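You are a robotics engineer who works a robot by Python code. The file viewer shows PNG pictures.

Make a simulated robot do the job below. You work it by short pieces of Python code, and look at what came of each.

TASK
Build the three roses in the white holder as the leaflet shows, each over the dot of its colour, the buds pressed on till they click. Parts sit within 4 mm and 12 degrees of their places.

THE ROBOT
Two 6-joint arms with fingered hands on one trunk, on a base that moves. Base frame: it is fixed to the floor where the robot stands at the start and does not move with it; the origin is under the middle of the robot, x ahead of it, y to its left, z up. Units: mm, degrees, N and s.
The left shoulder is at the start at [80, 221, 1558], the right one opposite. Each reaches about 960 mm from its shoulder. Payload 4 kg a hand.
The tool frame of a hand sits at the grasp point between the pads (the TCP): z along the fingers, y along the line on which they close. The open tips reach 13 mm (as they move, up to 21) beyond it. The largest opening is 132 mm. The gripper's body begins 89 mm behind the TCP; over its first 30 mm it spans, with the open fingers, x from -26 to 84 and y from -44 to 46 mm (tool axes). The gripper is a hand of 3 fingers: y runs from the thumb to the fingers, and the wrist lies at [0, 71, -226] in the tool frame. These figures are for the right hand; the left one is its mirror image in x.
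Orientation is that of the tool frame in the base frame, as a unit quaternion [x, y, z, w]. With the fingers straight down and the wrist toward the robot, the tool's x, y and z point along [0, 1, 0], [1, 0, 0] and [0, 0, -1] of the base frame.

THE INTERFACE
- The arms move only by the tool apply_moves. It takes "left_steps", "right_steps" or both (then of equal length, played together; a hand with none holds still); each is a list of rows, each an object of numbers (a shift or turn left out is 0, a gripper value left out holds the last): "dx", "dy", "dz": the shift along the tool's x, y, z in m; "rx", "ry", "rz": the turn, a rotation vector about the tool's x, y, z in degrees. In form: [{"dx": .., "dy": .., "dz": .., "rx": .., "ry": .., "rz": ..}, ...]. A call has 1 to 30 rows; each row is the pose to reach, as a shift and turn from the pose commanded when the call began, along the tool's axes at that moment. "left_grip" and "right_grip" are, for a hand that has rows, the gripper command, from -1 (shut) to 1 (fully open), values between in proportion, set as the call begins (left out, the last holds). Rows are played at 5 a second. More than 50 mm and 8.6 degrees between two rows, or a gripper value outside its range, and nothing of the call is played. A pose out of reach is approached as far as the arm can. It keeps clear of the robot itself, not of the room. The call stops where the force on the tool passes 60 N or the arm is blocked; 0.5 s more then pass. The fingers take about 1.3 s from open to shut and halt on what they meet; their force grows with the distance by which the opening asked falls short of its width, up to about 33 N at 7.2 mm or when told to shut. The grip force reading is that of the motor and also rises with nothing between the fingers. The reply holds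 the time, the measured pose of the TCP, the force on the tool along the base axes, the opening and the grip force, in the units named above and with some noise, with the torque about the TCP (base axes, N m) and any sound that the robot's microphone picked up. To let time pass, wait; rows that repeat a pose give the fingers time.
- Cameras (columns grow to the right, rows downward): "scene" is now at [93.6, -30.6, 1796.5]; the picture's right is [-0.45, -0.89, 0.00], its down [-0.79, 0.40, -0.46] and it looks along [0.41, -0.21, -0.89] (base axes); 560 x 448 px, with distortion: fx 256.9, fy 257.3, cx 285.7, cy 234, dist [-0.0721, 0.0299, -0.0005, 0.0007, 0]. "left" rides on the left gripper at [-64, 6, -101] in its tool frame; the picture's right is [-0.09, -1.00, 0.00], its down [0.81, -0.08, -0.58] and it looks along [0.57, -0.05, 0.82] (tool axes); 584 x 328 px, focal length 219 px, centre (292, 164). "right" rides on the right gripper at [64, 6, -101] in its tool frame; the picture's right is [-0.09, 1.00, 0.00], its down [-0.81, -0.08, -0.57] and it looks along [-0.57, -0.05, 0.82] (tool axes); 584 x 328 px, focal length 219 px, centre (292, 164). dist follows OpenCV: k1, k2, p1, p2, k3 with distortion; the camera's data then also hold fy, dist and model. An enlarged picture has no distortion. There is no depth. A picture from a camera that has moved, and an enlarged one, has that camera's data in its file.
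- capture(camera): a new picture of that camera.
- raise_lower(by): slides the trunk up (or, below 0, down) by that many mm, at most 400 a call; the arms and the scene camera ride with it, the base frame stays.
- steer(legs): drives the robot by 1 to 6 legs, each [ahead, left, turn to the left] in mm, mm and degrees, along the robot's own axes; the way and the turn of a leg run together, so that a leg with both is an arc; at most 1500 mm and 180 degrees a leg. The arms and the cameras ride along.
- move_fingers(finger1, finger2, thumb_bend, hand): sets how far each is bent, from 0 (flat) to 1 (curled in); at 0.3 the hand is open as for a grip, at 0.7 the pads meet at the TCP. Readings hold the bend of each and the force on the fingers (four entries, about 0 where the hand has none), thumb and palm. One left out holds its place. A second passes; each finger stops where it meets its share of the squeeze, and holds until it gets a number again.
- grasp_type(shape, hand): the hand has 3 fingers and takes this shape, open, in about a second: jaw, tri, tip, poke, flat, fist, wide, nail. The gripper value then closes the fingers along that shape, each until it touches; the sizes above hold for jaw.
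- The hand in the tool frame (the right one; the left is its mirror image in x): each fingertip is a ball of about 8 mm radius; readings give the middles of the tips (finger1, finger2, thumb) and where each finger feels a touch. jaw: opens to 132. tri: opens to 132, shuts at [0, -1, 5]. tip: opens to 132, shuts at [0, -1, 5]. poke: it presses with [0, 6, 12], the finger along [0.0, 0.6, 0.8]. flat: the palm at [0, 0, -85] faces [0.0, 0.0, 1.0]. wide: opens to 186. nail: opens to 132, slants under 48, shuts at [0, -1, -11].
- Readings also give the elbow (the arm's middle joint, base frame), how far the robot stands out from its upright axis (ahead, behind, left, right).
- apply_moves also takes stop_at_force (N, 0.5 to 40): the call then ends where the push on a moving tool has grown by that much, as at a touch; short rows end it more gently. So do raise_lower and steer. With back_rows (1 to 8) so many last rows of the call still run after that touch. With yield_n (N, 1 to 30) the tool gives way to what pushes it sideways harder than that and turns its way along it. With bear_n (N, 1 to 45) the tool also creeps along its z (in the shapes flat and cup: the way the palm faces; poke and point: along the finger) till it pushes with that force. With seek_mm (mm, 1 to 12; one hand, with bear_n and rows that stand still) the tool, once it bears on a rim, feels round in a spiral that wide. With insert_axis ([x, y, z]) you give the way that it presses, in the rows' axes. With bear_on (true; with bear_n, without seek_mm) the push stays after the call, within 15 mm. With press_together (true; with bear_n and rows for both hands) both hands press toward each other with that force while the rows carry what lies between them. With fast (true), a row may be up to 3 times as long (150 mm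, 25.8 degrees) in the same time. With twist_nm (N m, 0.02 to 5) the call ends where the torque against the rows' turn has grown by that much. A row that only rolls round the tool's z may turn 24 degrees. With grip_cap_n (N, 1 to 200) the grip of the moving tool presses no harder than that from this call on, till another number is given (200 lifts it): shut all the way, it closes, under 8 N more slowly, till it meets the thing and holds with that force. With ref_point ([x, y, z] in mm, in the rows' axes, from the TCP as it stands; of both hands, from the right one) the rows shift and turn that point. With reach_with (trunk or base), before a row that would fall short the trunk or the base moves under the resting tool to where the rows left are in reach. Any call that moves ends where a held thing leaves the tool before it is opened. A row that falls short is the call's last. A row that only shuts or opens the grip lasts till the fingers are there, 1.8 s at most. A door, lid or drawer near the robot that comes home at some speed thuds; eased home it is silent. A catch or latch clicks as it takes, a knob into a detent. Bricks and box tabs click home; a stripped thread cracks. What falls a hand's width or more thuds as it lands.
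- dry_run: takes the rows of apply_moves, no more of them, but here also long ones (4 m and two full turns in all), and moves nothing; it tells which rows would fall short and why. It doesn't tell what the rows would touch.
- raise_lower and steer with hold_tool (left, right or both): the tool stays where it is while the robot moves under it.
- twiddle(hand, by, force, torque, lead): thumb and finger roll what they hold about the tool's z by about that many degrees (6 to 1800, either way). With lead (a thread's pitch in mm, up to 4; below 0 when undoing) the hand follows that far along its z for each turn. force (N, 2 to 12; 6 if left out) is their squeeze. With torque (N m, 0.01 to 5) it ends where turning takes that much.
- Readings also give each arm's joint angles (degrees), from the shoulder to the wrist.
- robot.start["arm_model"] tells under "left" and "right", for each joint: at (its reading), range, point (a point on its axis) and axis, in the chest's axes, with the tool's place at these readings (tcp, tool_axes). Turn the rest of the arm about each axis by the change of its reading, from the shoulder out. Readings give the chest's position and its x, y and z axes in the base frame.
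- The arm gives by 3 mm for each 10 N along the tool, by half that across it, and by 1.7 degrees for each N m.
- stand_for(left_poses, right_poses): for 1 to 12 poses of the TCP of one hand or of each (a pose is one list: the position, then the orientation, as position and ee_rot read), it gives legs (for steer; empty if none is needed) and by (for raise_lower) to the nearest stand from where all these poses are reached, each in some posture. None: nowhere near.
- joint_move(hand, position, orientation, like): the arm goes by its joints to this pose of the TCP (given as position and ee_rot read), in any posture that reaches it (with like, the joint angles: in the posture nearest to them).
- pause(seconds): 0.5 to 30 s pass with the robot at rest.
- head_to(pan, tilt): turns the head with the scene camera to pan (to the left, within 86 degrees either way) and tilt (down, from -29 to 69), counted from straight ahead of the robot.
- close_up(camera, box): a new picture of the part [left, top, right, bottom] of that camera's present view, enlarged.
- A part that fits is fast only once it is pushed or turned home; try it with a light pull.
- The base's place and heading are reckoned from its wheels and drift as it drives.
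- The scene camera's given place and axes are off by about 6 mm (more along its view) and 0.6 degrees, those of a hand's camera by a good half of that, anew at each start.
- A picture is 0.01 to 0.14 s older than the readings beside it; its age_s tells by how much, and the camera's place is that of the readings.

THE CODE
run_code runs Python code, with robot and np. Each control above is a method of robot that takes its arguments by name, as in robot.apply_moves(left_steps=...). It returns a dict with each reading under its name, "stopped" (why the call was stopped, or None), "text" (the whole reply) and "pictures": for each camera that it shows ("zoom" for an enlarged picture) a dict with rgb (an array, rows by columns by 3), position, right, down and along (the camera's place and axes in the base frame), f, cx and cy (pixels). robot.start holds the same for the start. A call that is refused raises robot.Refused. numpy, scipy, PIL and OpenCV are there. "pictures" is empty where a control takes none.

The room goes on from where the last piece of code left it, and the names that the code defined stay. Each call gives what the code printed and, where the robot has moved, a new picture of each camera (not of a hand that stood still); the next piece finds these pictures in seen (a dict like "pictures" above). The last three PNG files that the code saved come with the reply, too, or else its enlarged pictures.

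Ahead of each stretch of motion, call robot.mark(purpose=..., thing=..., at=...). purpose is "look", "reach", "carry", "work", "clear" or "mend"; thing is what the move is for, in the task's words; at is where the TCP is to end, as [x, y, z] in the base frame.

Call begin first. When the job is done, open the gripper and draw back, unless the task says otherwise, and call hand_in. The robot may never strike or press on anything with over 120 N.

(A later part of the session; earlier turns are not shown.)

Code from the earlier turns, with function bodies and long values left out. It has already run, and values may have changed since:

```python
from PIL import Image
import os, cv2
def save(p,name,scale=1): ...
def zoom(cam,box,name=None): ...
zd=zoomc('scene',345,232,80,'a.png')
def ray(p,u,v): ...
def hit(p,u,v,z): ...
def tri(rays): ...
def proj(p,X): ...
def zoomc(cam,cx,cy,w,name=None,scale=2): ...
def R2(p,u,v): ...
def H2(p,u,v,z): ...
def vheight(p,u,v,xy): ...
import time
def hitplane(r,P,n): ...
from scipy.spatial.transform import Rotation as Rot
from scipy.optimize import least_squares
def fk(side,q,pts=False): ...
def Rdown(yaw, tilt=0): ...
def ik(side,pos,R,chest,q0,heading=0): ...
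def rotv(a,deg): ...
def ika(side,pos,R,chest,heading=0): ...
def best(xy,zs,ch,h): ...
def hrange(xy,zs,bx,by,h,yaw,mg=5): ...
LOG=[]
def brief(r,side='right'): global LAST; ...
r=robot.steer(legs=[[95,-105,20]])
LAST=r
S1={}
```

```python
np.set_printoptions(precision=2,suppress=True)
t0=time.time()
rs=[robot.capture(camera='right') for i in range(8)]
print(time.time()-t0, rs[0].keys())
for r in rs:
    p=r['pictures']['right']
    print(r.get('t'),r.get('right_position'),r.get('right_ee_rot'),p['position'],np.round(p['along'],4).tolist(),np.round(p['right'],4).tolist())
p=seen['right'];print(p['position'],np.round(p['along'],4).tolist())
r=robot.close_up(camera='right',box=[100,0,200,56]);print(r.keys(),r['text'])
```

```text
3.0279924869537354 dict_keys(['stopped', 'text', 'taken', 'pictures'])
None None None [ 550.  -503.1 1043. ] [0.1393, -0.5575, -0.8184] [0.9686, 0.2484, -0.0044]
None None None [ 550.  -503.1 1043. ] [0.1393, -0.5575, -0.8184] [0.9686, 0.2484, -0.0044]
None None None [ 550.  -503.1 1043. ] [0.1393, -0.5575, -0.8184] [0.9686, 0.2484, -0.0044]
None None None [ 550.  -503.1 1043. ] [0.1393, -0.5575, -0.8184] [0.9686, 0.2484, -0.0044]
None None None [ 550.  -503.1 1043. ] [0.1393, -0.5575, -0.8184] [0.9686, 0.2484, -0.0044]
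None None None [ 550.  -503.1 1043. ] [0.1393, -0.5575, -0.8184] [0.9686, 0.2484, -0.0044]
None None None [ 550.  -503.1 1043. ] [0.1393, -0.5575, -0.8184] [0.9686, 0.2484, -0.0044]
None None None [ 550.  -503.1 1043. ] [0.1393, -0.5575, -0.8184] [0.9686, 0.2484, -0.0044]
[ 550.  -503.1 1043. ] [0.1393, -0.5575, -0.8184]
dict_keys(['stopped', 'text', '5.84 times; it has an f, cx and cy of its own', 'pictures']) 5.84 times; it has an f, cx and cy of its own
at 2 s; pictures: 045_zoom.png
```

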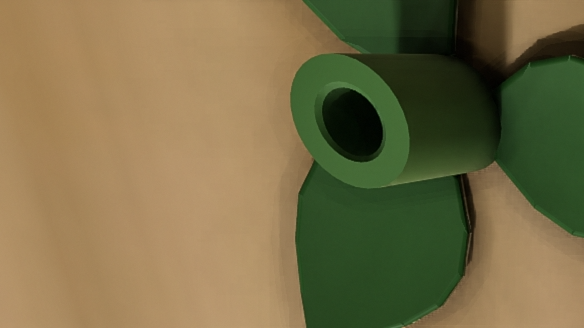

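```python
def Rof(r,side='right'): return Rot.from_quat(r[side+'_ee_rot']).as_matrix()
def camR(p): return np.c_[p['right'],p['down'],p['along']]
for r,ps in ((robot.start,robot.start['pictures']),(LAST,seen)):
    for side in ('right','left'):
        p=ps[side];R=Rof(r,side)
        print(side,R.T@(p['position']-np.array(r[side+'_position'])),np.round((R.T@camR(p)).T,4).tolist())
def chestof(r):
    A=np.array(r['chest axes']).T
    if A[1,0]<0: A=A.T
    return np.array(r['chest position']),A
print(LAST['chest axes'],chestof(LAST))
def fkw(side,q,r=None,pts=False):
    c,A=chestof(r or LAST);T,R,P=fk(side,q,True)
    return (c+A@T,A@R,[c+A@p for p in P]) if pts else (c+A@T,A@R)
for side in ('right','left'): print(fkw(side,LAST[side+'_joint angles']),LAST[side+'_position'])
HEAD=19.5
def ikw(side,pos,R,dz=0):
    c,A=chestof(LAST)
    return ika(side,A.T@(np.array(pos,float)-c-[0,0,dz]),A.T@R,np.zeros(3))
for pos,yaw in [((470,-500,1020),90),((500,-490,1020),90),((560,-430,1060),110),((638,-394,1060),125),((638,-394,950),125),((765,-413,950),125),((765,-413,1040),125),((484,-180,1020),140),((520,-366,1020),125)]:
    print(pos,yaw,ikw('right',pos,Rdown(yaw)))
for k,(p,u,v) in {'pink':(S1['c'],278,443),'red':(S1['c'],562,353),'yel':(S1['c'],838,266)}.items(): print(k,H2(p,u,v,880))
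for k,(p,u,v) in {'s1':(S1['b'],813,440),'s2':(S1['b'],827,597),'s3':(S1['b'],842,762)}.items(): print(k,H2(p,u,v,875))
print(tri([R2(S1['rleaf'],318,220),R2(zd,666,287)]))
```

```text
right [  64.5     5.21 -103.02] [[-0.094, 0.9956, -0.0025], [-0.8152, -0.0784, -0.5738], [-0.5715, -0.0519, 0.819]]
left [ -64.74    6.45 -103.6 ] [[-0.0932, -0.9957, 0.0002], [0.8144, -0.0764, -0.5752], [0.5729, -0.0535, 0.8179]]
right [  63.65    6.61 -102.09] [[-0.0915, 0.9958, 0.0003], [-0.8139, -0.0746, -0.5761], [-0.5736, -0.0529, 0.8174]]
left [ -64.32    3.28 -102.77] [[-0.0945, -0.9955, 0.001], [0.8139, -0.0779, -0.5759], [0.5734, -0.0537, 0.8176]]
[[0.9421, 0.3354, -0.0038], [-0.3354, 0.9421, 0.001], [0.0039, 0.0003, 1.0]] (array([ 116.7,  -85.5, 1558.9]), array([[ 0.94, -0.34,  0.  ],
       [ 0.34,  0.94,  0.  ],
       [-0.  ,  0.  ,  1.  ]]))
(array([ 562.63, -564.88,  942.79]), array([[-0.33,  0.94, -0.  ],
       [ 0.94,  0.33,  0.  ],
       [ 0.  , -0.  , -1.  ]])) [564.7, -565.2, 940.8]
(array([512.17, 480.08, 945.08]), array([[-0.34,  0.94, -0.  ],
       [ 0.94,  0.34,  0.  ],
       [ 0.  ,  0.  , -1.  ]])) [515.5, 479.2, 942.1]
(470, -500, 1020) 90 (array([  57.35,  -17.42,    0.  ,  123.14,  -31.04,  -79.95, -129.27]), np.float64(23.862835708217332))
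(500, -490, 1020) 90 (array([  52.02,  -14.42,    0.  ,  120.74,  -33.11,  -83.18, -125.21]), np.float64(26.26356435503746))
(560, -430, 1060) 110 (array([  38.87,  -11.62,    0.  ,  125.22,  -29.94,  -85.96, -134.54]), np.float64(21.780355309936084))
(638, -394, 1060) 125 (array([  31.12,   -3.59,    0.  ,  117.5 ,  -26.49,  -83.08, -140.58]), np.float64(29.502015950800697))
(638, -394, 950) 125 (array([  31.1 ,   -6.  ,    0.  ,  101.37,  -28.85,  -66.63, -131.67]), np.float64(40.3335655960326))
(765, -413, 950) 125 (array([  30.28,   14.06,    0.  ,   77.61,  -30.07,  -63.81, -128.89]), np.float64(43.114619890605525))
(765, -413, 1040) 125 (array([  30.3 ,   14.73,    0.  ,   91.74,  -27.5 ,  -76.79, -136.44]), np.float64(35.555559951476425))
(484, -180, 1020) 140 (array([ -18.65,  -25.55,    0.  ,  128.84,  -39.3 ,  -92.61, -107.36]), np.float64(18.16096331703298))
(520, -366, 1020) 125 (array([  30.11,  -24.33,    0.  ,  128.08,  -27.91,  -74.47, -134.98]), np.float64(18.91626228495224))
pink [ 481.46 -177.92  880.  ]
red [ 499.22 -271.33  880.  ]
yel [ 516.81 -364.67  880.  ]
s1 [ 765.84 -415.54  875.  ]
s2 [ 701.98 -405.36  875.  ]
s3 [ 638.49 -395.34  875.  ]
(array([ 456.83, -534.43,  852.84]), [1.28, 1.28])
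at 2 s; pictures: none, as the robot has not moved
```

```python
CAM0={'right':(np.array([64.2,6,-102.5]),np.array([[-0.0927,0.9957,-0.001],[-0.8146,-0.0765,-0.575],[-0.5725,-0.0524,0.8182]]).T),
      'left':(np.array([-64.2,6,-102.5]),np.array([[-0.0935,-0.9956,0.0005],[0.8142,-0.077,-0.5755],[0.573,-0.0536,0.8178]]).T)}
for s in CAM0: CAM0[s]=(CAM0[s][0],Rot.from_matrix(CAM0[s][1]).as_matrix())
tg=np.array([[481,-178,1050],[499,-271,1050],[517,-365,1050],[481,-178,880],[517,-365,880]],float)
qL=np.array(LAST['left_joint angles'])
rng=np.random.default_rng(0);out=[]
c,A=chestof(LAST)
for i in range(60000):
    cp=np.array([rng.uniform(150,330),rng.uniform(150,330),rng.uniform(1020,1080)])
    d=tg.mean(0)-cp;d/=np.linalg.norm(d)
    u,v=rng.uniform(-.35,.45),rng.uniform(-.55,.45)
    dc=np.array([u,v,1]);dc/=np.linalg.norm(dc)
    ax=np.cross(dc,d);R0=Rot.from_rotvec(ax/np.linalg.norm(ax)*np.arccos(dc@d)).as_matrix()
    Rc=rotv(d,rng.uniform(-180,180))@R0
    X=(tg-cp)@Rc;U=292+219*X[:,0]/X[:,2];V=164+219*X[:,1]/X[:,2]
    if not(((V>15)&(V<310)&(((U>200)&(U<385))|((V<90)&(U>40)&(U<540)))).all()): continue
    Rt=Rc@CAM0['left'][1].T;T=cp-Rt@CAM0['left'][0]
    q,mg=ika('left',A.T@(T-c),A.T@Rt,np.zeros(3))
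    if q is None or mg<8: continue
    if T[2]<1030 or T[1]<150: continue
    out.append((np.linalg.norm((q-qL)*[1,1,0,1,.5,.5,.4]),cp,T,q,Rt,np.degrees(np.arctan2(d[1],d[0]))))
out.sort(key=lambda o:o[0]+2*abs(o[5]+45))
print(len(out))
for o in out[:12]: print(round(o[0]),o[1],o[2],o[3],'z',o[4][:,2],'az',round(o[5]),'wrist',fkw('left',o[3],pts=True)[2][5],'elbow',fkw('left',o[3],pts=True)[2][3])
```

```text
1165
91 [ 297.37  261.56 1025.66] [ 374.71  168.55 1031.34] [  28.58   -9.13    0.     93.91   44.17 -105.07 -134.11] z [ 0.14 -0.99 -0.07] az -69 wrist [ 323.76  383.59 1113.63] elbow [  99.04  132.32 1182.8 ]
87 [ 326.36  258.22 1039.66] [ 398.94  161.28 1040.31] [  22.89   -5.87    0.     93.07   43.13 -106.1  -128.93] z [ 0.09 -0.99 -0.08] az -72 wrist [ 363.72  377.83 1127.17] elbow [ 113.28  148.32 1182.14]
92 [ 300.48  287.58 1027.74] [ 371.31  189.51 1033.27] [  30.37   -7.3     0.     94.38   43.12 -105.69 -141.29] z [ 0.09 -0.99 -0.13] az -70 wrist [ 325.67  401.17 1126.68] elbow [ 107.3   141.09 1182.28]
90 [ 310.29  304.47 1029.03] [ 382.52  207.33 1032.32] [  30.88   -4.72    0.     92.35   42.25 -105.45 -141.05] z [ 0.1  -0.98 -0.15] az -72 wrist [ 334.53  416.58 1129.88] elbow [ 118.18  154.14 1182.2 ]
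94 [ 306.02  248.81 1024.7 ] [ 377.83  159.09 1062.89] [  30.05   -9.69    0.     91.56   58.57 -104.31 -140.79] z [ 0.13 -0.98  0.12] az -70 wrist [ 312.72  383.12 1096.85] elbow [  97.09  129.16 1183.03]
114 [ 209.02  228.88 1023.48] [ 306.58  157.7  1032.36] [  47.99  -24.87    0.    107.65   44.25 -101.73 -144.7 ] z [ 0.4  -0.91 -0.12] az -60 wrist [ 194.17  344.08 1122.16] elbow [  66.76   34.78 1202.9 ]
99 [ 275.7   271.29 1049.76] [ 360.92  185.35 1053.74] [  34.56  -12.4     0.    102.     43.99 -106.75 -133.6 ] z [ 0.23 -0.97 -0.11] az -68 wrist [ 288.31  390.61 1144.13] elbow [  88.31  113.54 1184.68]
104 [ 245.55  282.66 1070.7 ] [ 336.67  213.84 1030.4 ] [  35.72  -15.76    0.    111.99   24.59 -106.75 -126.24] z [ 0.29 -0.86 -0.41] az -65 wrist [ 272.36  378.   1187.04] elbow [  76.56   95.02 1187.88]
100 [ 281.64  249.89 1049.23] [ 352.98  152.22 1043.3 ] [  26.59  -13.95    0.    104.84   39.24 -105.93 -135.27] z [ 0.08 -0.98 -0.2 ] az -67 wrist [ 313.75  357.33 1153.08] elbow [  76.67  110.1  1186.  ]
94 [ 293.58  307.45 1047.74] [ 378.62  222.9  1030.92] [  32.92   -7.86    0.    100.29   34.72 -104.32 -133.32] z [ 0.22 -0.93 -0.28] az -70 wrist [ 314.27  410.34 1158.71] elbow [ 105.4   137.88 1182.4 ]
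101 [ 251.14  315.98 1043.46] [ 338.6   232.46 1037.17] [  42.29  -10.88    0.    102.18   38.14 -106.8  -142.16] z [ 0.26 -0.94 -0.23] az -67 wrist [ 259.42  421.58 1153.28] elbow [  97.96  119.22 1183.64]
105 [ 254.78  256.   1030.01] [ 326.28  158.62 1038.38] [  34.68  -16.67    0.    103.83   44.01 -105.29 -147.  ] z [ 0.11 -0.98 -0.15] az -65 wrist [ 270.42  366.8  1133.89] elbow [  72.19   90.96 1188.96]
at 2 s; pictures: none, as the robot has not moved
```

```python
from scipy.spatial.transform import Slerp
CMD={}
for side in ('right','left'):
    p=seen[side];Rr=Rot.from_matrix([Rof(LAST,side),camR(p)@CAM0[side][1].T]).mean().as_matrix()
    CMD[side]=[(np.array(LAST[side+'_position'])+p['position']-Rr@CAM0[side][0])/2,Rr]
print(CMD)
RES=[]
def yawof(R): return np.degrees(np.arctan2(R[1,1],R[0,1]))
def rows_of(side,poses):
    p0,R0=CMD[side];rows=[]
    for p,R in poses:
        d=R0.T@(np.array(p,float)-p0)/1000;rv=np.degrees(Rot.from_matrix(R0.T@R).as_rotvec())
        rows.append(dict(dx=float(d[0]),dy=float(d[1]),dz=float(d[2]),rx=float(rv[0]),ry=float(rv[1]),rz=float(rv[2])))
    return rows
def resample(dense,step=38,ang=7.5,nmin=2,ease=True):
    # dense: list of (p,R); even steps in a mixed metric, eased at both ends
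    s=[0]
    for (a,Ra),(b,Rb) in zip(dense[:-1],dense[1:]):
        s.append(s[-1]+max(np.linalg.norm(b-a)/step,np.degrees(Rot.from_matrix(Ra.T@Rb).magnitude())/ang,1e-6))
    s=np.array(s);L=s[-1]
    n=max(nmin,int(np.ceil(L+(1.2 if ease else 0))))
    w=np.ones(n)
    if ease and n>=3: w[0]=.55;w[-1]=.35
    if ease and n>=6: w[-2]=.8;
    if w.sum()<L: w=np.r_[w[:1],1,w[1:]]
    t=np.cumsum(w)/w.sum()*L;t[-1]=L
    P=np.array([d[0] for d in dense]);sl=Slerp(s,Rot.from_matrix([d[1] for d in dense]))
    return [(np.array([np.interp(x,s,P[:,k]) for k in range(3)]),sl(min(x,L)).as_matrix()) for x in t]
def dense_path(side,wps,blend=25):
    # straight pieces with rounded corners; wps: list of (pos,R or yaw or None)
    pts=[(CMD[side][0],CMD[side][1])]
    for p,R in wps:
        if R is None: R=pts[-1][1]
        elif np.isscalar(R): R=Rdown(R)
        pts.append((np.array(p,float),R))
    def mix(a,b,t): return (a[0]+(b[0]-a[0])*t, a[1]@Rot.from_rotvec(Rot.from_matrix(a[1].T@b[1]).as_rotvec()*t).as_matrix())
    out=[pts[0]];cur=pts[0]
    for i in range(1,len(pts)):
        if i<len(pts)-1:
            l1=np.linalg.norm(pts[i][0]-pts[i-1][0]);l2=np.linalg.norm(pts[i+1][0]-pts[i][0])
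            bl=blend[i-1] if isinstance(blend,(list,tuple)) else blend
            a=mix(pts[i],pts[i-1],min(.5,bl/max(l1,1e-6)));b=mix(pts[i],pts[i+1],min(.5,bl/max(l2,1e-6)))
            out+=[mix(cur,a,t) for t in np.linspace(0,1,12)[1:]]
            out+=[mix(mix(a,pts[i],t),mix(pts[i],b,t),t) for t in np.linspace(0,1,10)[1:]];cur=b
        else: out+=[mix(cur,pts[i],t) for t in np.linspace(0,1,12)[1:]]
    return out
def check(side,poses,dz=0):
    m=[ikw(side,p,R,dz)[1] for p,R in poses];return min(m)
def play(side,poses,grip=None,keep=True,**kw):
    args={side+'_steps':rows_of(side,poses)}
    if grip is not None: args[side+'_grip']=float(grip)
    r=robot.apply_moves(**args,**kw)
    brief(r,side)
    if r['stopped'] is None and keep:
        CMD[side]=[poses[-1][0].copy(),poses[-1][1].copy()]
        dp=np.array(r[side+'_position'])-CMD[side][0];dr=np.degrees(Rot.from_matrix(Rof(r,side)@CMD[side][1].T).as_rotvec())
        RES.append((side,CMD[side][0].copy(),CMD[side][1].copy(),dp,dr,r))
        print('   meas-cmd',dp,dr)
    else:
        CMD[side]=[np.array(r[side+'_position']),Rof(r,side)]
    return r
def go(wps,grip=None,side='right',blend=25,step=38,nmin=2,hold=0,**kw):
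    poses=resample(dense_path(side,wps,blend),step=step,nmin=nmin)
    m=check(side,poses)
    assert m>1,('joint margin',m)
    return play(side,poses+[poses[-1]]*hold,grip,**kw)
VIEWS=[]
def view(name,boxes=(),side='right'):
    v=dict(name=name,side=side,cmd=(CMD[side][0].copy(),CMD[side][1].copy()),read=LAST,full=robot.capture(camera=side)['pictures'][side],z={})
    VIEWS.append(v);return v
v0=view('start');v0['z']['leaf3']=S1['rleaf']
v0['z']['thumb']=zoomc('right',157,165,98);v0['z']['f1']=zoomc('right',440,120,98);v0['z']['f2']=zoomc('right',425,160,98)
qa=np.array(ikw('right',*CMD['right'])[0]);qb=ikw('right',(490,-500,1020),Rdown(90))[0]
poses=resample(dense_path('right',[((520,-540,965),60),((490,-500,1020),90)],blend=40))
for p,R in poses: print(p,round(yawof(R)),ikw('right',p,R))
print(robot.dry_run(right_steps=rows_of('right',poses))['text'])
```

```text
{'right': [array([ 565.08, -565.4 ,  940.62]), array([[-0.34,  0.94, -0.  ],
       [ 0.94,  0.34, -0.  ],
       [ 0.  , -0.  , -1.  ]])], 'left': [array([514.23, 478.7 , 942.25]), array([[-0.33,  0.94, -0.  ],
       [ 0.94,  0.33, -0.  ],
       [-0.  , -0.  , -1.  ]])]}
[ 560.62 -562.89  943.03] 24 (array([  55.73,   11.01,    0.  ,   80.44,  -36.39, -110.13,  -66.92]), np.float64(4.8738806516183075))
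[ 552.52 -558.32  947.41] 31 (array([  55.36,    8.16,    0.  ,   84.86,  -38.25, -107.17,  -73.66]), np.float64(7.833888911893752))
[ 544.41 -553.75  951.79] 38 (array([  55.1 ,    5.32,    0.  ,   89.11,  -39.52, -103.84,  -80.19]), np.float64(11.15551169567874))
[ 536.35 -548.95  956.59] 45 (array([  54.95,    2.48,    0.  ,   93.28,  -40.21, -100.29,  -86.57]), np.float64(14.70568257233252))
[ 528.4  -543.46  962.6 ] 53 (array([ 54.85,  -0.38,   0.  ,  97.52, -40.33, -96.71, -92.93]), np.float64(18.285098536633427))
[ 520.61 -537.02  970.25] 60 (array([ 54.79,  -3.25,   0.  , 101.89, -39.89, -93.24, -99.34]), np.float64(21.75915050806921))
[ 512.99 -529.53  979.73] 67 (array([  54.74,   -6.12,    0.  ,  106.4 ,  -38.89,  -89.97, -105.86]), np.float64(25.026811368712814))
[ 505.59 -520.76  991.47] 74 (array([  54.67,   -8.98,    0.  ,  111.12,  -37.34,  -87.07, -112.54]), np.float64(27.932105742791393))
[ 498.34 -511.12 1004.71] 82 (array([  54.64,  -11.77,    0.  ,  115.89,  -35.21,  -84.47, -119.38]), np.float64(30.525319068514833))
[ 492.54 -503.38 1015.35] 87 (array([  54.75,  -13.93,    0.  ,  119.54,  -33.08,  -82.49, -124.98]), np.float64(27.462504310534428))
[ 490. -500. 1020.] 90 (array([  54.84,  -14.85,    0.  ,  121.09,  -32.02,  -81.65, -127.47]), np.float64(25.909630442713805))
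every row is in reach
right fingertips at the last pose, as now bent (base frame): [[476.0, -426.0, 1017.0], [500.0, -426.0, 1017.0], [487.0, -575.0, 1018.0]]
at 2 s; pictures: scene, 047_zoom.png, 048_zoom.png, 049_zoom.png
```

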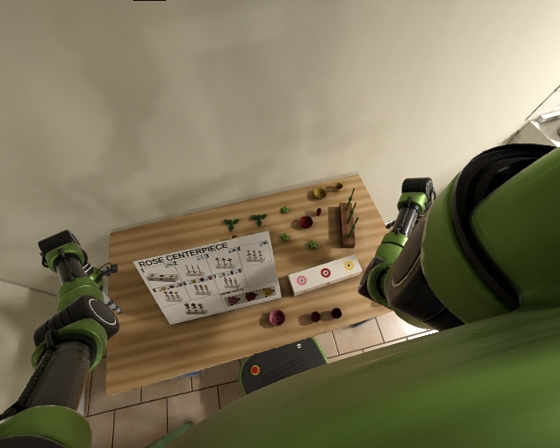

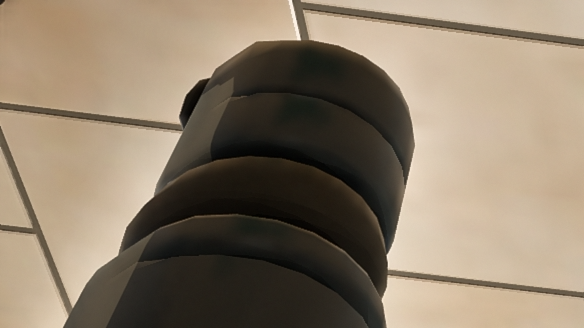

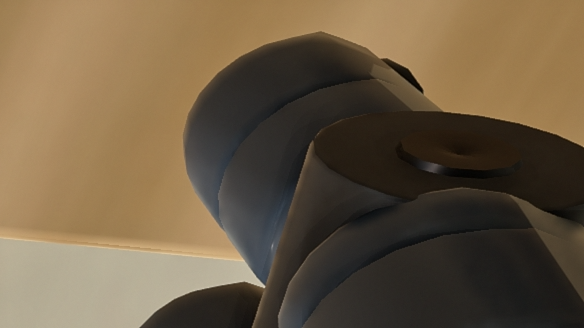

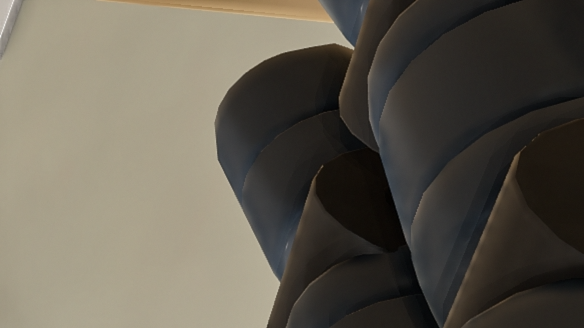

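```python
robot.mark(purpose='reach',thing='first stem',at=[490,-500,1020])
r=play('right',poses)
v1=view('A');save(v1['full'],'a.png',2)
```

```text
t 4.7 stopped None pos [488.5, -499.4, 1022.1] yaw 89.9 tilt 0.11 F [0.5, 0.6, -0.6] gap 131.8 gf 0.0 q [55.0, -15.1, 0.0, 121.7, -32.0, -81.9, -127.9] chest [112.8, -85.9, 1557.6]
   meas-cmd [-1.5  0.6  2.1] [-0.11  0.   -0.11]
at 5 s; pictures: scene, right, a.png
```

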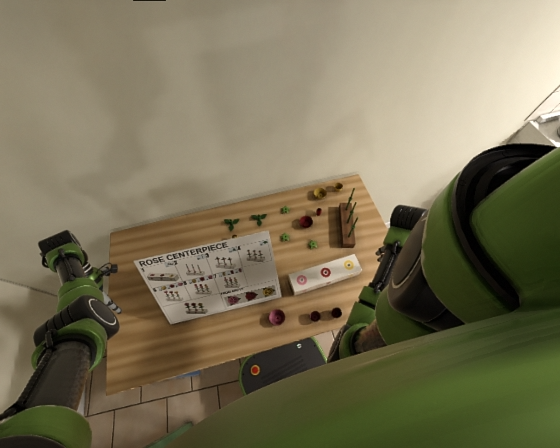

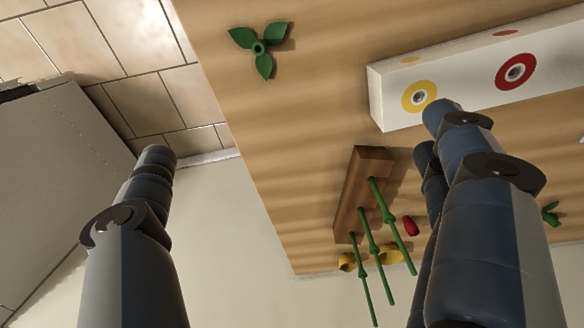

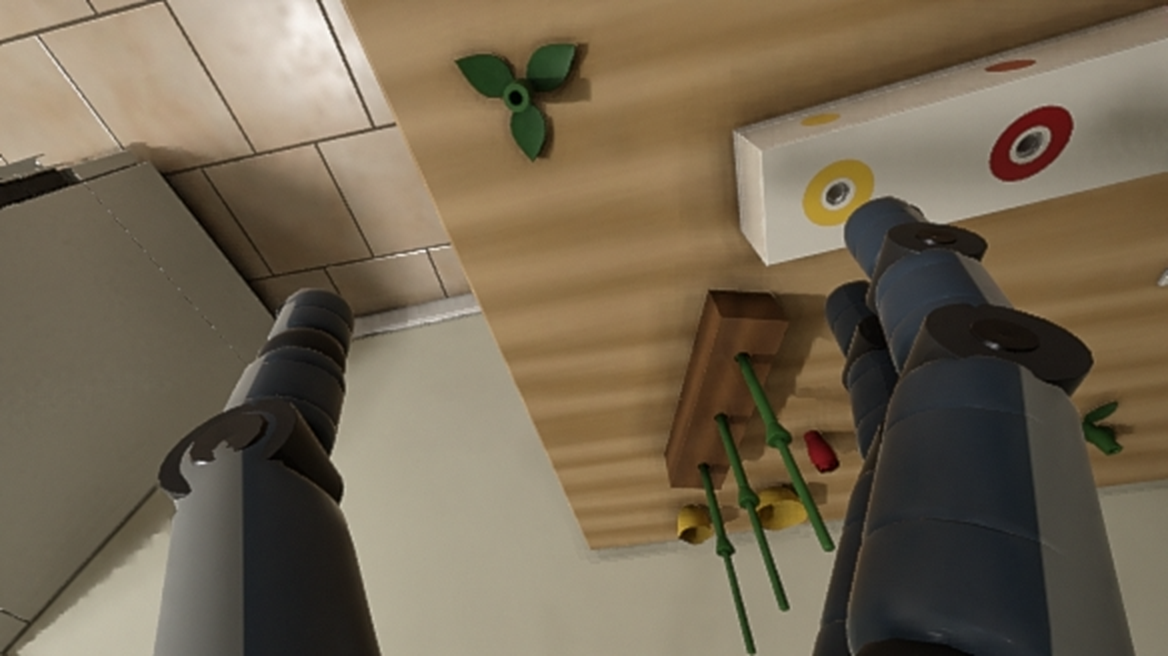

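```python
z=v1['z']
z['leaf3']=zoomc('right',258,50,110)
z['yel']=zoomc('right',405,96,130,'a.png')
z['red']=zoomc('right',515,72,98)
z['rack']=zoomc('right',370,175,130)
z['collar']=zoomc('right',390,235,160,'b.png')
z['tips']=zoomc('right',390,295,120)
z['c3']=zoomc('right',389,218,98,'c.png')
z['corner']=zoomc('right',297,275,98)
z['leaf2']=zoomc('right',552,213,98)
v1['scene']={}
v1['scene']['hand']=zoomc('scene',375,280,120)
```

```text
at 5 s; pictures: a.png, b.png, c.png
```

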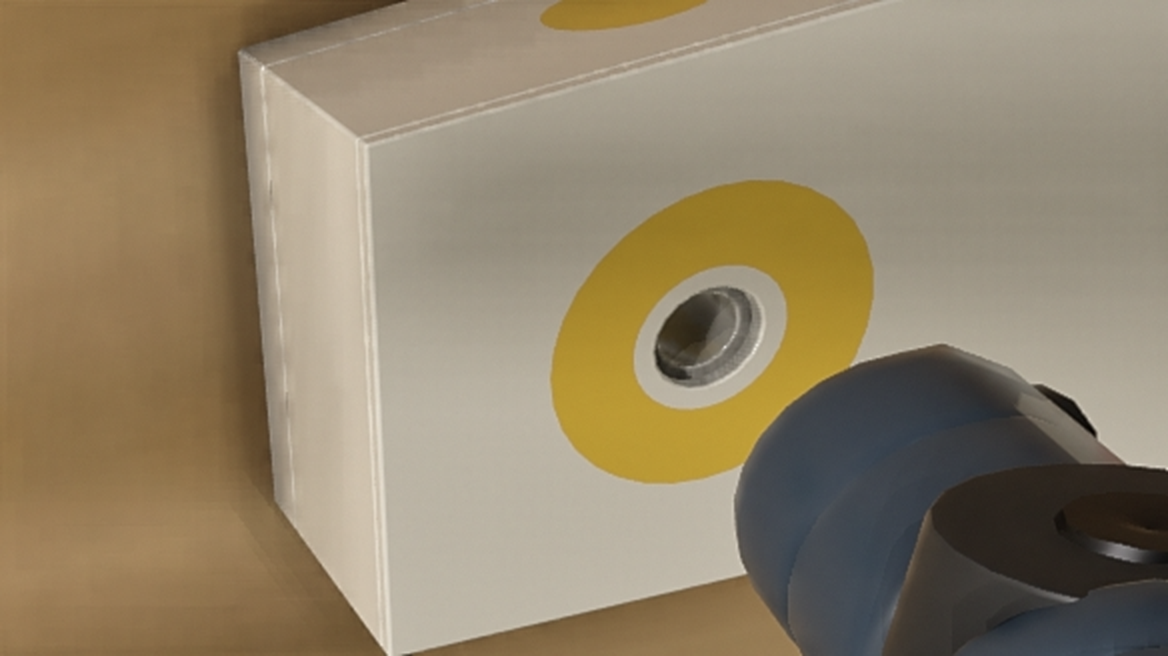

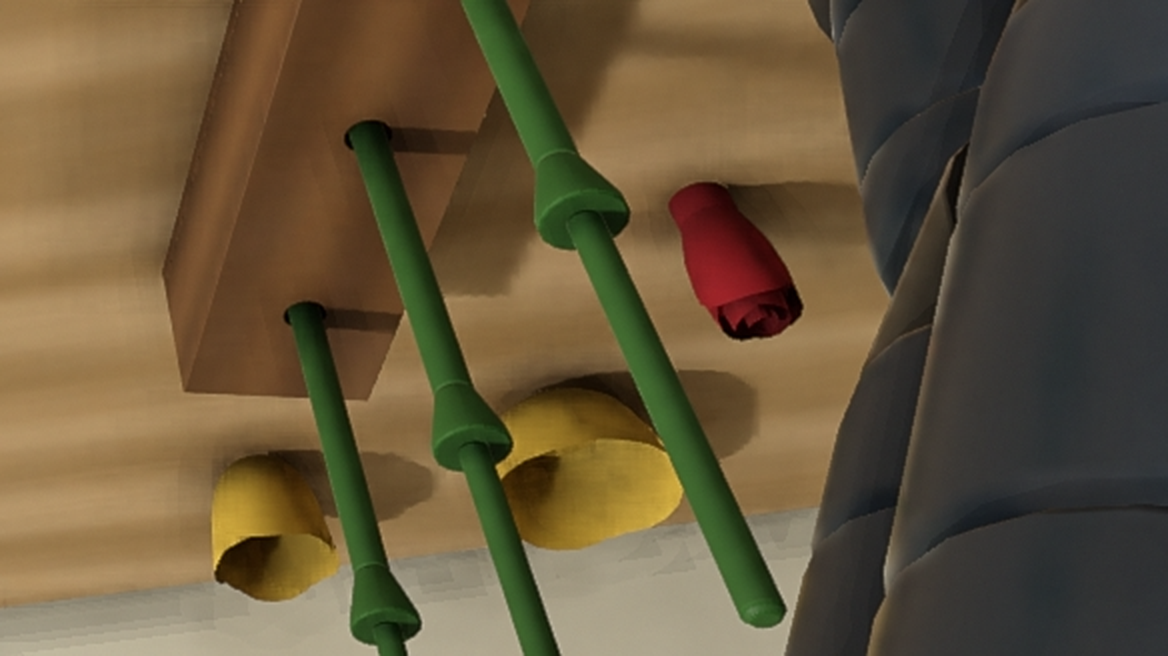

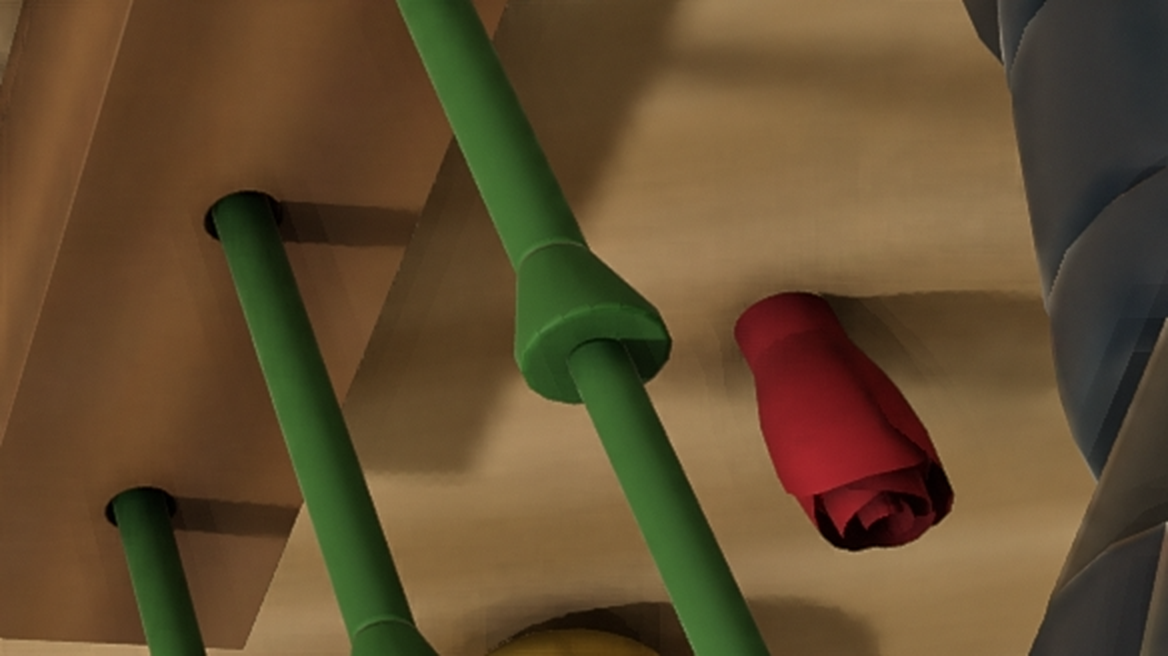

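```python
from scipy.ndimage import map_coordinates, gaussian_filter
CAM={s:[CAM0[s][0].copy(),CAM0[s][1].copy()] for s in CAM0}
def campose(tool,side='right'):
    p,R=tool;return p+R@CAM[side][0],R@CAM[side][1]
def withpose(pic,cp):
    q=dict(pic);q['position']=cp[0];q['right'],q['down'],q['along']=cp[1].T;return q
def projN(p,X):
    X=np.atleast_2d(X)-p['position'];z=X@p['along']
    return np.c_[p['cx']+p['f']*(X@p['right'])/z,p['cy']+p['f']*(X@p['down'])/z]
def circ(C,r,n=(0,0,1),N=72,th=None):
    n=np.array(n,float);n/=np.linalg.norm(n);a=np.cross(n,[0,1,0.01]);a/=np.linalg.norm(a);b=np.cross(n,a)
    t=np.linspace(0,2*np.pi,N,endpoint=False) if th is None else th
    return np.array(C,float)+r*(np.cos(t)[:,None]*a+np.sin(t)[:,None]*b)
def featimg(pic,feat):
    im=pic['rgb'].astype(np.float32)
    if feat=='sat': F=((im.max(2)-im.min(2))/(im.max(2)+20))[...,None]*255
    elif feat=='green': F=((im[...,1]-im[...,0])/(im[...,1]+im[...,0]+10))[...,None]*255
    elif feat=='lum': F=np.log(im.mean(2)+8)[...,None]*60
    else: F=np.log(im+8)*60
    return np.stack([gaussian_filter(F[...,k],.9) for k in range(F.shape[2])],-1)
def edges_along(F,U,nrm,w,pol=0):
    s=np.arange(-w,w+.01,.5);P=U[:,None,:]+s[None,:,None]*nrm[:,None,:]
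    H,W=F.shape[:2]
    ok=((P[...,0]>1)&(P[...,0]<W-1)&(P[...,1]>1)&(P[...,1]<H-1)).all(1)
    V=np.stack([map_coordinates(F[...,k],[P[...,1]-.5,P[...,0]-.5],order=1,mode='nearest') for k in range(F.shape[2])],-1)
    G=np.gradient(V,axis=1)*2
    g=np.linalg.norm(G,axis=2) if pol==0 else pol*G.mean(2)
    i=np.clip(g.argmax(1),1,len(s)-2);k=np.arange(len(U))
    a,b,c=g[k,i-1],g[k,i],g[k,i+1];off=np.clip(.5*(a-c)/np.minimum(a-2*b+c,-1e-9),-1,1)
    return U+(s[i]+off*.5)[:,None]*nrm,b*ok*(g.argmax(1)==i)
def fit_circle(pic,C,r,n=(0,0,1),feat='rgb',pol=0,ws=(14,7,3),free='xyr',mask=None,gmin=1.5,N=90):
    F=featimg(pic,feat);C=np.array(C,float);n=np.array(n,float)
    def unpack(x):
        c=C.copy();c[:2]=x[:2];rr=r;nn=n.copy();j=2
        if 'r' in free: rr=x[j];j+=1
        if 'z' in free: c[2]=x[j];j+=1
        if 'n' in free: nn=np.array([x[j],x[j+1],n[2]])
        return c,rr,nn
    x=np.r_[C[:2],[r] if 'r' in free else [],[C[2]] if 'z' in free else [],n[:2] if 'n' in free else []]
    for w in ws:
        c,rr,nn=unpack(x);U=projN(pic,circ(c,rr,nn,N));T=np.roll(U,-1,0)-np.roll(U,1,0)
        nr=np.c_[T[:,1],-T[:,0]];nr/=np.linalg.norm(nr,axis=1)[:,None]
        if ((U-U.mean(0))*nr).sum()<0: nr=-nr
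        E,g=edges_along(F,U,nr,w,pol);m=g>gmin
        if mask is not None: m&=mask(E)
        if m.sum()<10: return None
        f=lambda x:((projN(pic,circ(*unpack(x),N))-E)*nr).sum(1)[m]
        x=least_squares(f,x,loss='cauchy',f_scale=max(.5,w/6)).x
    res=f(x);c,rr,nn=unpack(x)
    return dict(C=c,r=rr,n=nn/np.linalg.norm(nn),E=E[m],inl=int((abs(res)<1).sum()),rms=float(np.sqrt(np.mean(res[abs(res)<1]**2))),pic=pic,uv=projN(pic,c)[0])
def draw(pic,curves=(),pts=(),scale=2,gain=1):
    im=cv2.resize(np.clip(pic['rgb']*float(gain),0,255).astype(np.uint8),None,fx=scale,fy=scale,interpolation=cv2.INTER_CUBIC)
    for c in curves:
        for u in projN(pic,c): cv2.circle(im,(int(u[0]*scale),int(u[1]*scale)),1,(0,255,255),-1)
    for X in pts:
        u=projN(pic,X)[0];cv2.drawMarker(im,(int(u[0]*scale),int(u[1]*scale)),(255,0,255),cv2.MARKER_CROSS,11,1)
    return im
def drawfits(fs,scale=2,gain=1): return draw(fs[0]['pic'],[circ(f['C'],f['r'],f['n'],40) for f in fs],[f['C'] for f in fs],scale,gain)
def sheet(ims,name,cols=2):
    h=max(i.shape[0] for i in ims);w=max(i.shape[1] for i in ims);rows=-(-len(ims)//cols)
    S=np.zeros((h*rows,w*cols,3),np.uint8)
    for k,i in enumerate(ims): S[k//cols*h:k//cols*h+i.shape[0],k%cols*w:k%cols*w+i.shape[1]]=i
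    Image.fromarray(S).save(name)
def nxy(pic,uv): return np.array([(uv[0]-pic['cx'])/pic['f'],(uv[1]-pic['cy'])/pic['f']])
def P_(v,k): return withpose(v['z'][k],campose(v['cmd'],v['side']))
sheet([v1['z'][k]['rgb'] for k in ('leaf3','red','rack','tips','corner','leaf2')],'a.png')
p=P_(v1,'yel');f=fit_circle(p,H2(p,712,333,878),19,feat='sat',pol=-1);print(f['C'],f['r'],f['inl'],f['rms'])
f2=fit_circle(p,f['C'],9,feat='sat',pol=1);print(f2['C'],f2['r'],f2['inl'])
f3=fit_circle(p,f['C'],6.2,feat='lum',pol=1,ws=(4,2));print(f3['C'],f3['r'],f3['inl'])
Image.fromarray(drawfits([f,f2,f3])).save('b.png')
print(tri([R2(P_(v1,'yel'),712,333),R2(S1['c'],838,266)]))
print(tri([R2(P_(v1,'collar'),582,216),R2(S1['b'],895,651)]),tri([R2(P_(v1,'collar'),766,614),R2(S1['b'],946,541)]))
```

```text
[ 518.78 -358.91  878.  ] 19.078270283098348 79 0.19588144145130829
[ 518.8  -358.92  878.  ] 9.120634548525265 90
[ 518.61 -359.24  878.  ] 6.256413452753035 79
(array([ 515.11, -363.  ,  885.51]), [0.13, 0.13])
(array([ 641.15, -396.71,  946.94]), [0.55, 0.55]) (array([ 642.52, -396.6 , 1012.5 ]), [0.78, 0.78])
at 5 s; pictures: a.png, b.png
```

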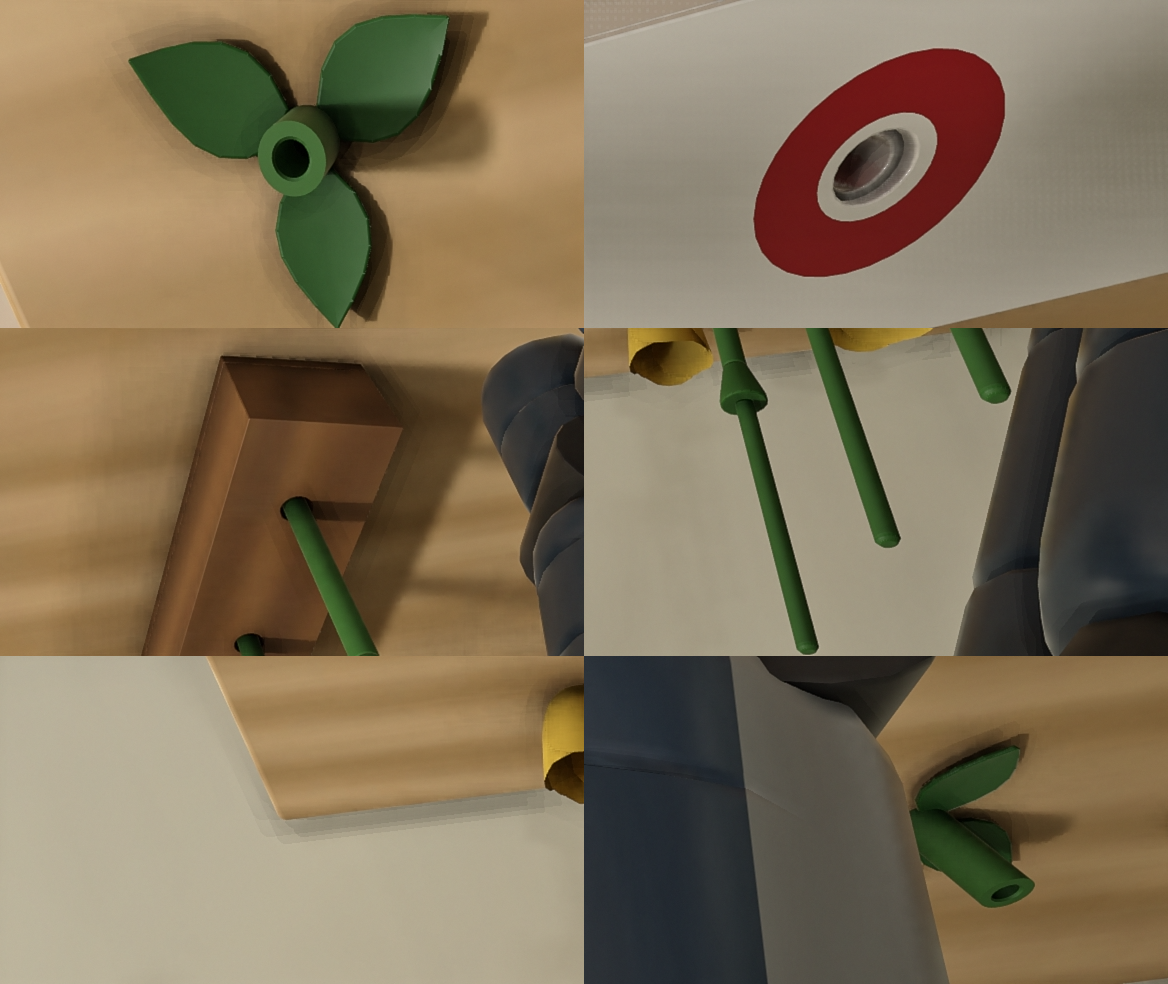

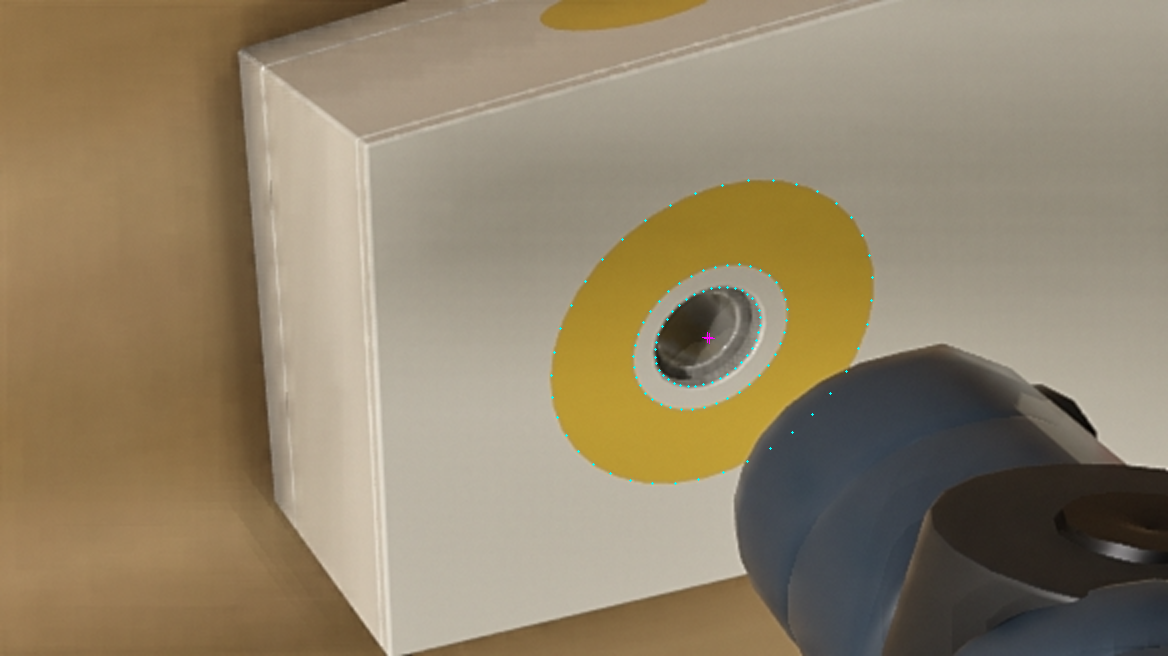

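```python
robot.mark(purpose='reach',thing='first stem',at=[625,-405,1052])
r=go([((540,-465,1052),103),((625,-405,1052),125)],grip=-0.25,blend=40)
print(r['right_fingertips'],r['right_bend'])
v2=view('B');save(v2['full'],'a.png',2)
v2['scene']={'hand':zoomc('scene',345,240,140,'b.png')}
```

```text
t 6.7 stopped None pos [622.9, -403.4, 1055.1] yaw 125.0 tilt 0.16 F [0.9, 0.5, 0.0] gap 48.4 gf 0.1 q [33.6, -5.8, 0.0, 118.9, -25.1, -81.5, -142.1] chest [113.2, -85.9, 1557.6]
   meas-cmd [-2.1  1.6  3.1] [ 0.14 -0.07  0.02]
[[12.1, 32.1, 5.0], [-11.8, 32.4, 5.2], [0.6, -34.7, 3.8]] [0.55, 0.55, 0.55]
at 7 s; pictures: scene, right, a.png, b.png
```

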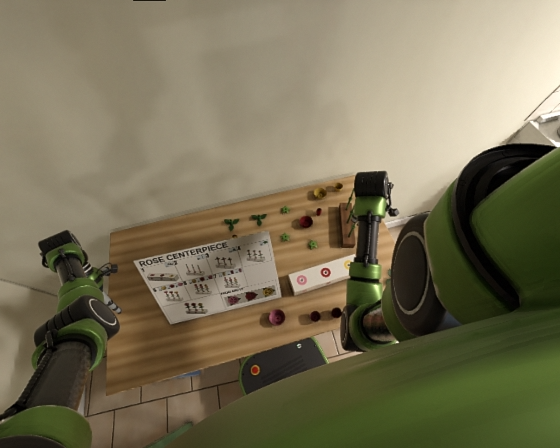

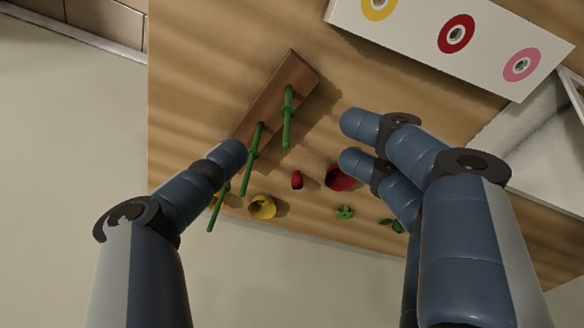

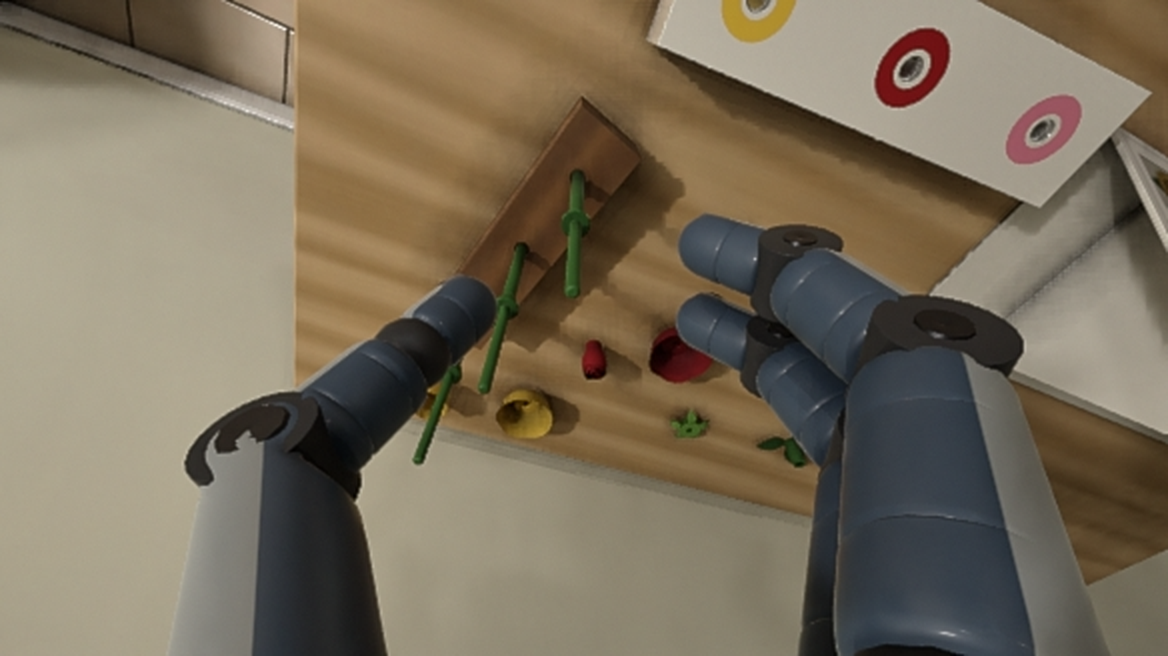

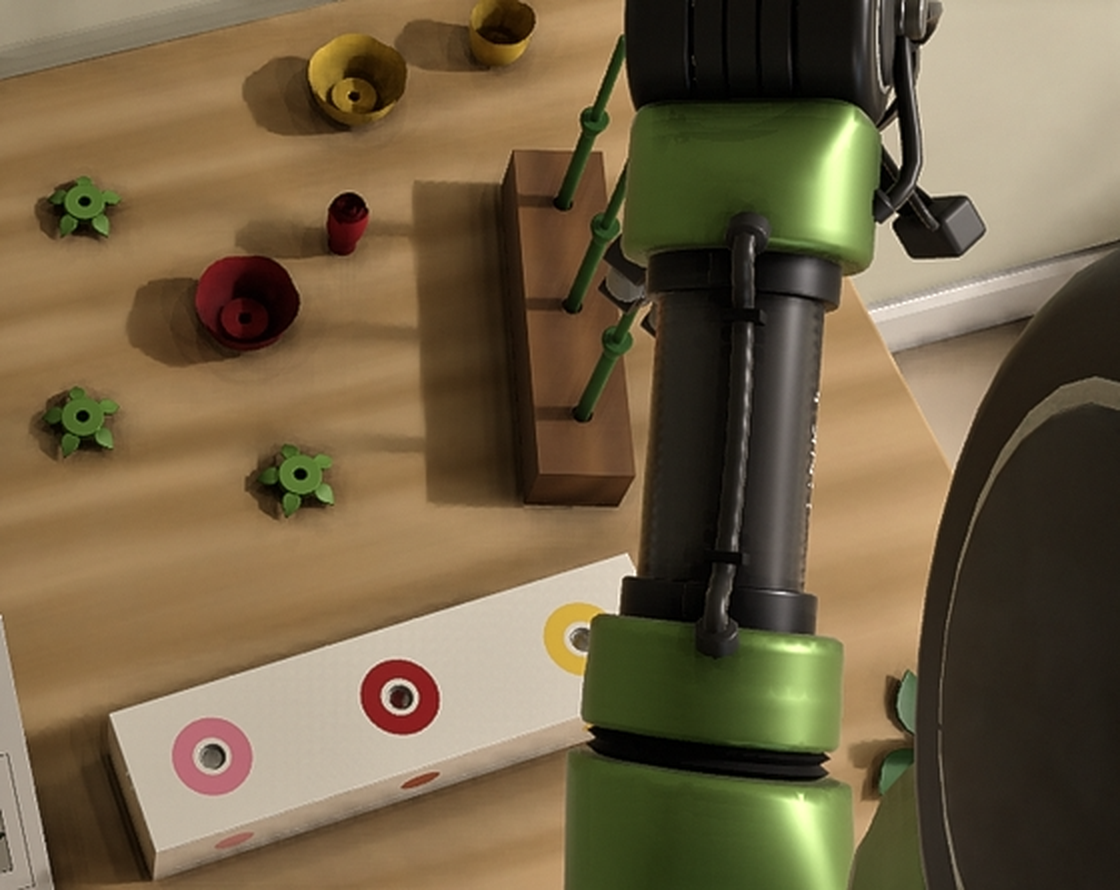

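```python
z=v2['z']
for k,(u,v,w) in dict(yel=(370,15,110),red=(456,34,98),pink=(530,66,110),stem=(287,116,140),stem2=(245,165,140),thumb=(228,155,98),f1=(355,122,98),f2=(352,160,98),sep1=(345,212,98),yout=(262,206,98),rbud=(300,180,98),leaf2=(392,225,98),rack=(295,75,110),stem1=(220,205,110)).items():
    z[k]=zoomc('right',u,v,w)
sheet([z[k]['rgb'] for k in ('thumb','f1','f2','yel','pink','rack')],'a.png')
save(z['stem'],'b.png',2)
sheet([z[k]['rgb'] for k in ('stem2','stem1','sep1','yout','rbud','leaf2')],'c.png')
tp=withpose(v2['full'],CAM['right'])
def hitx(p,u,v,x):
    o,d=ray(p,u,v);return o+d*(x-o[0])/d[0]
print(hitx(tp,472,162,21),hitx(tp,400,119,20),hitx(tp,360,123,12),hitx(tp,128,211,10),hitx(tp,511,165,21))
```

```text
[ 21.    57.66 -47.09] [ 20.    50.56 -10.75] [12.   37.54  5.16] [ 10.   -59.14 -46.9 ] [ 21.    66.91 -49.91]
at 7 s; pictures: a.png, b.png, c.png
```

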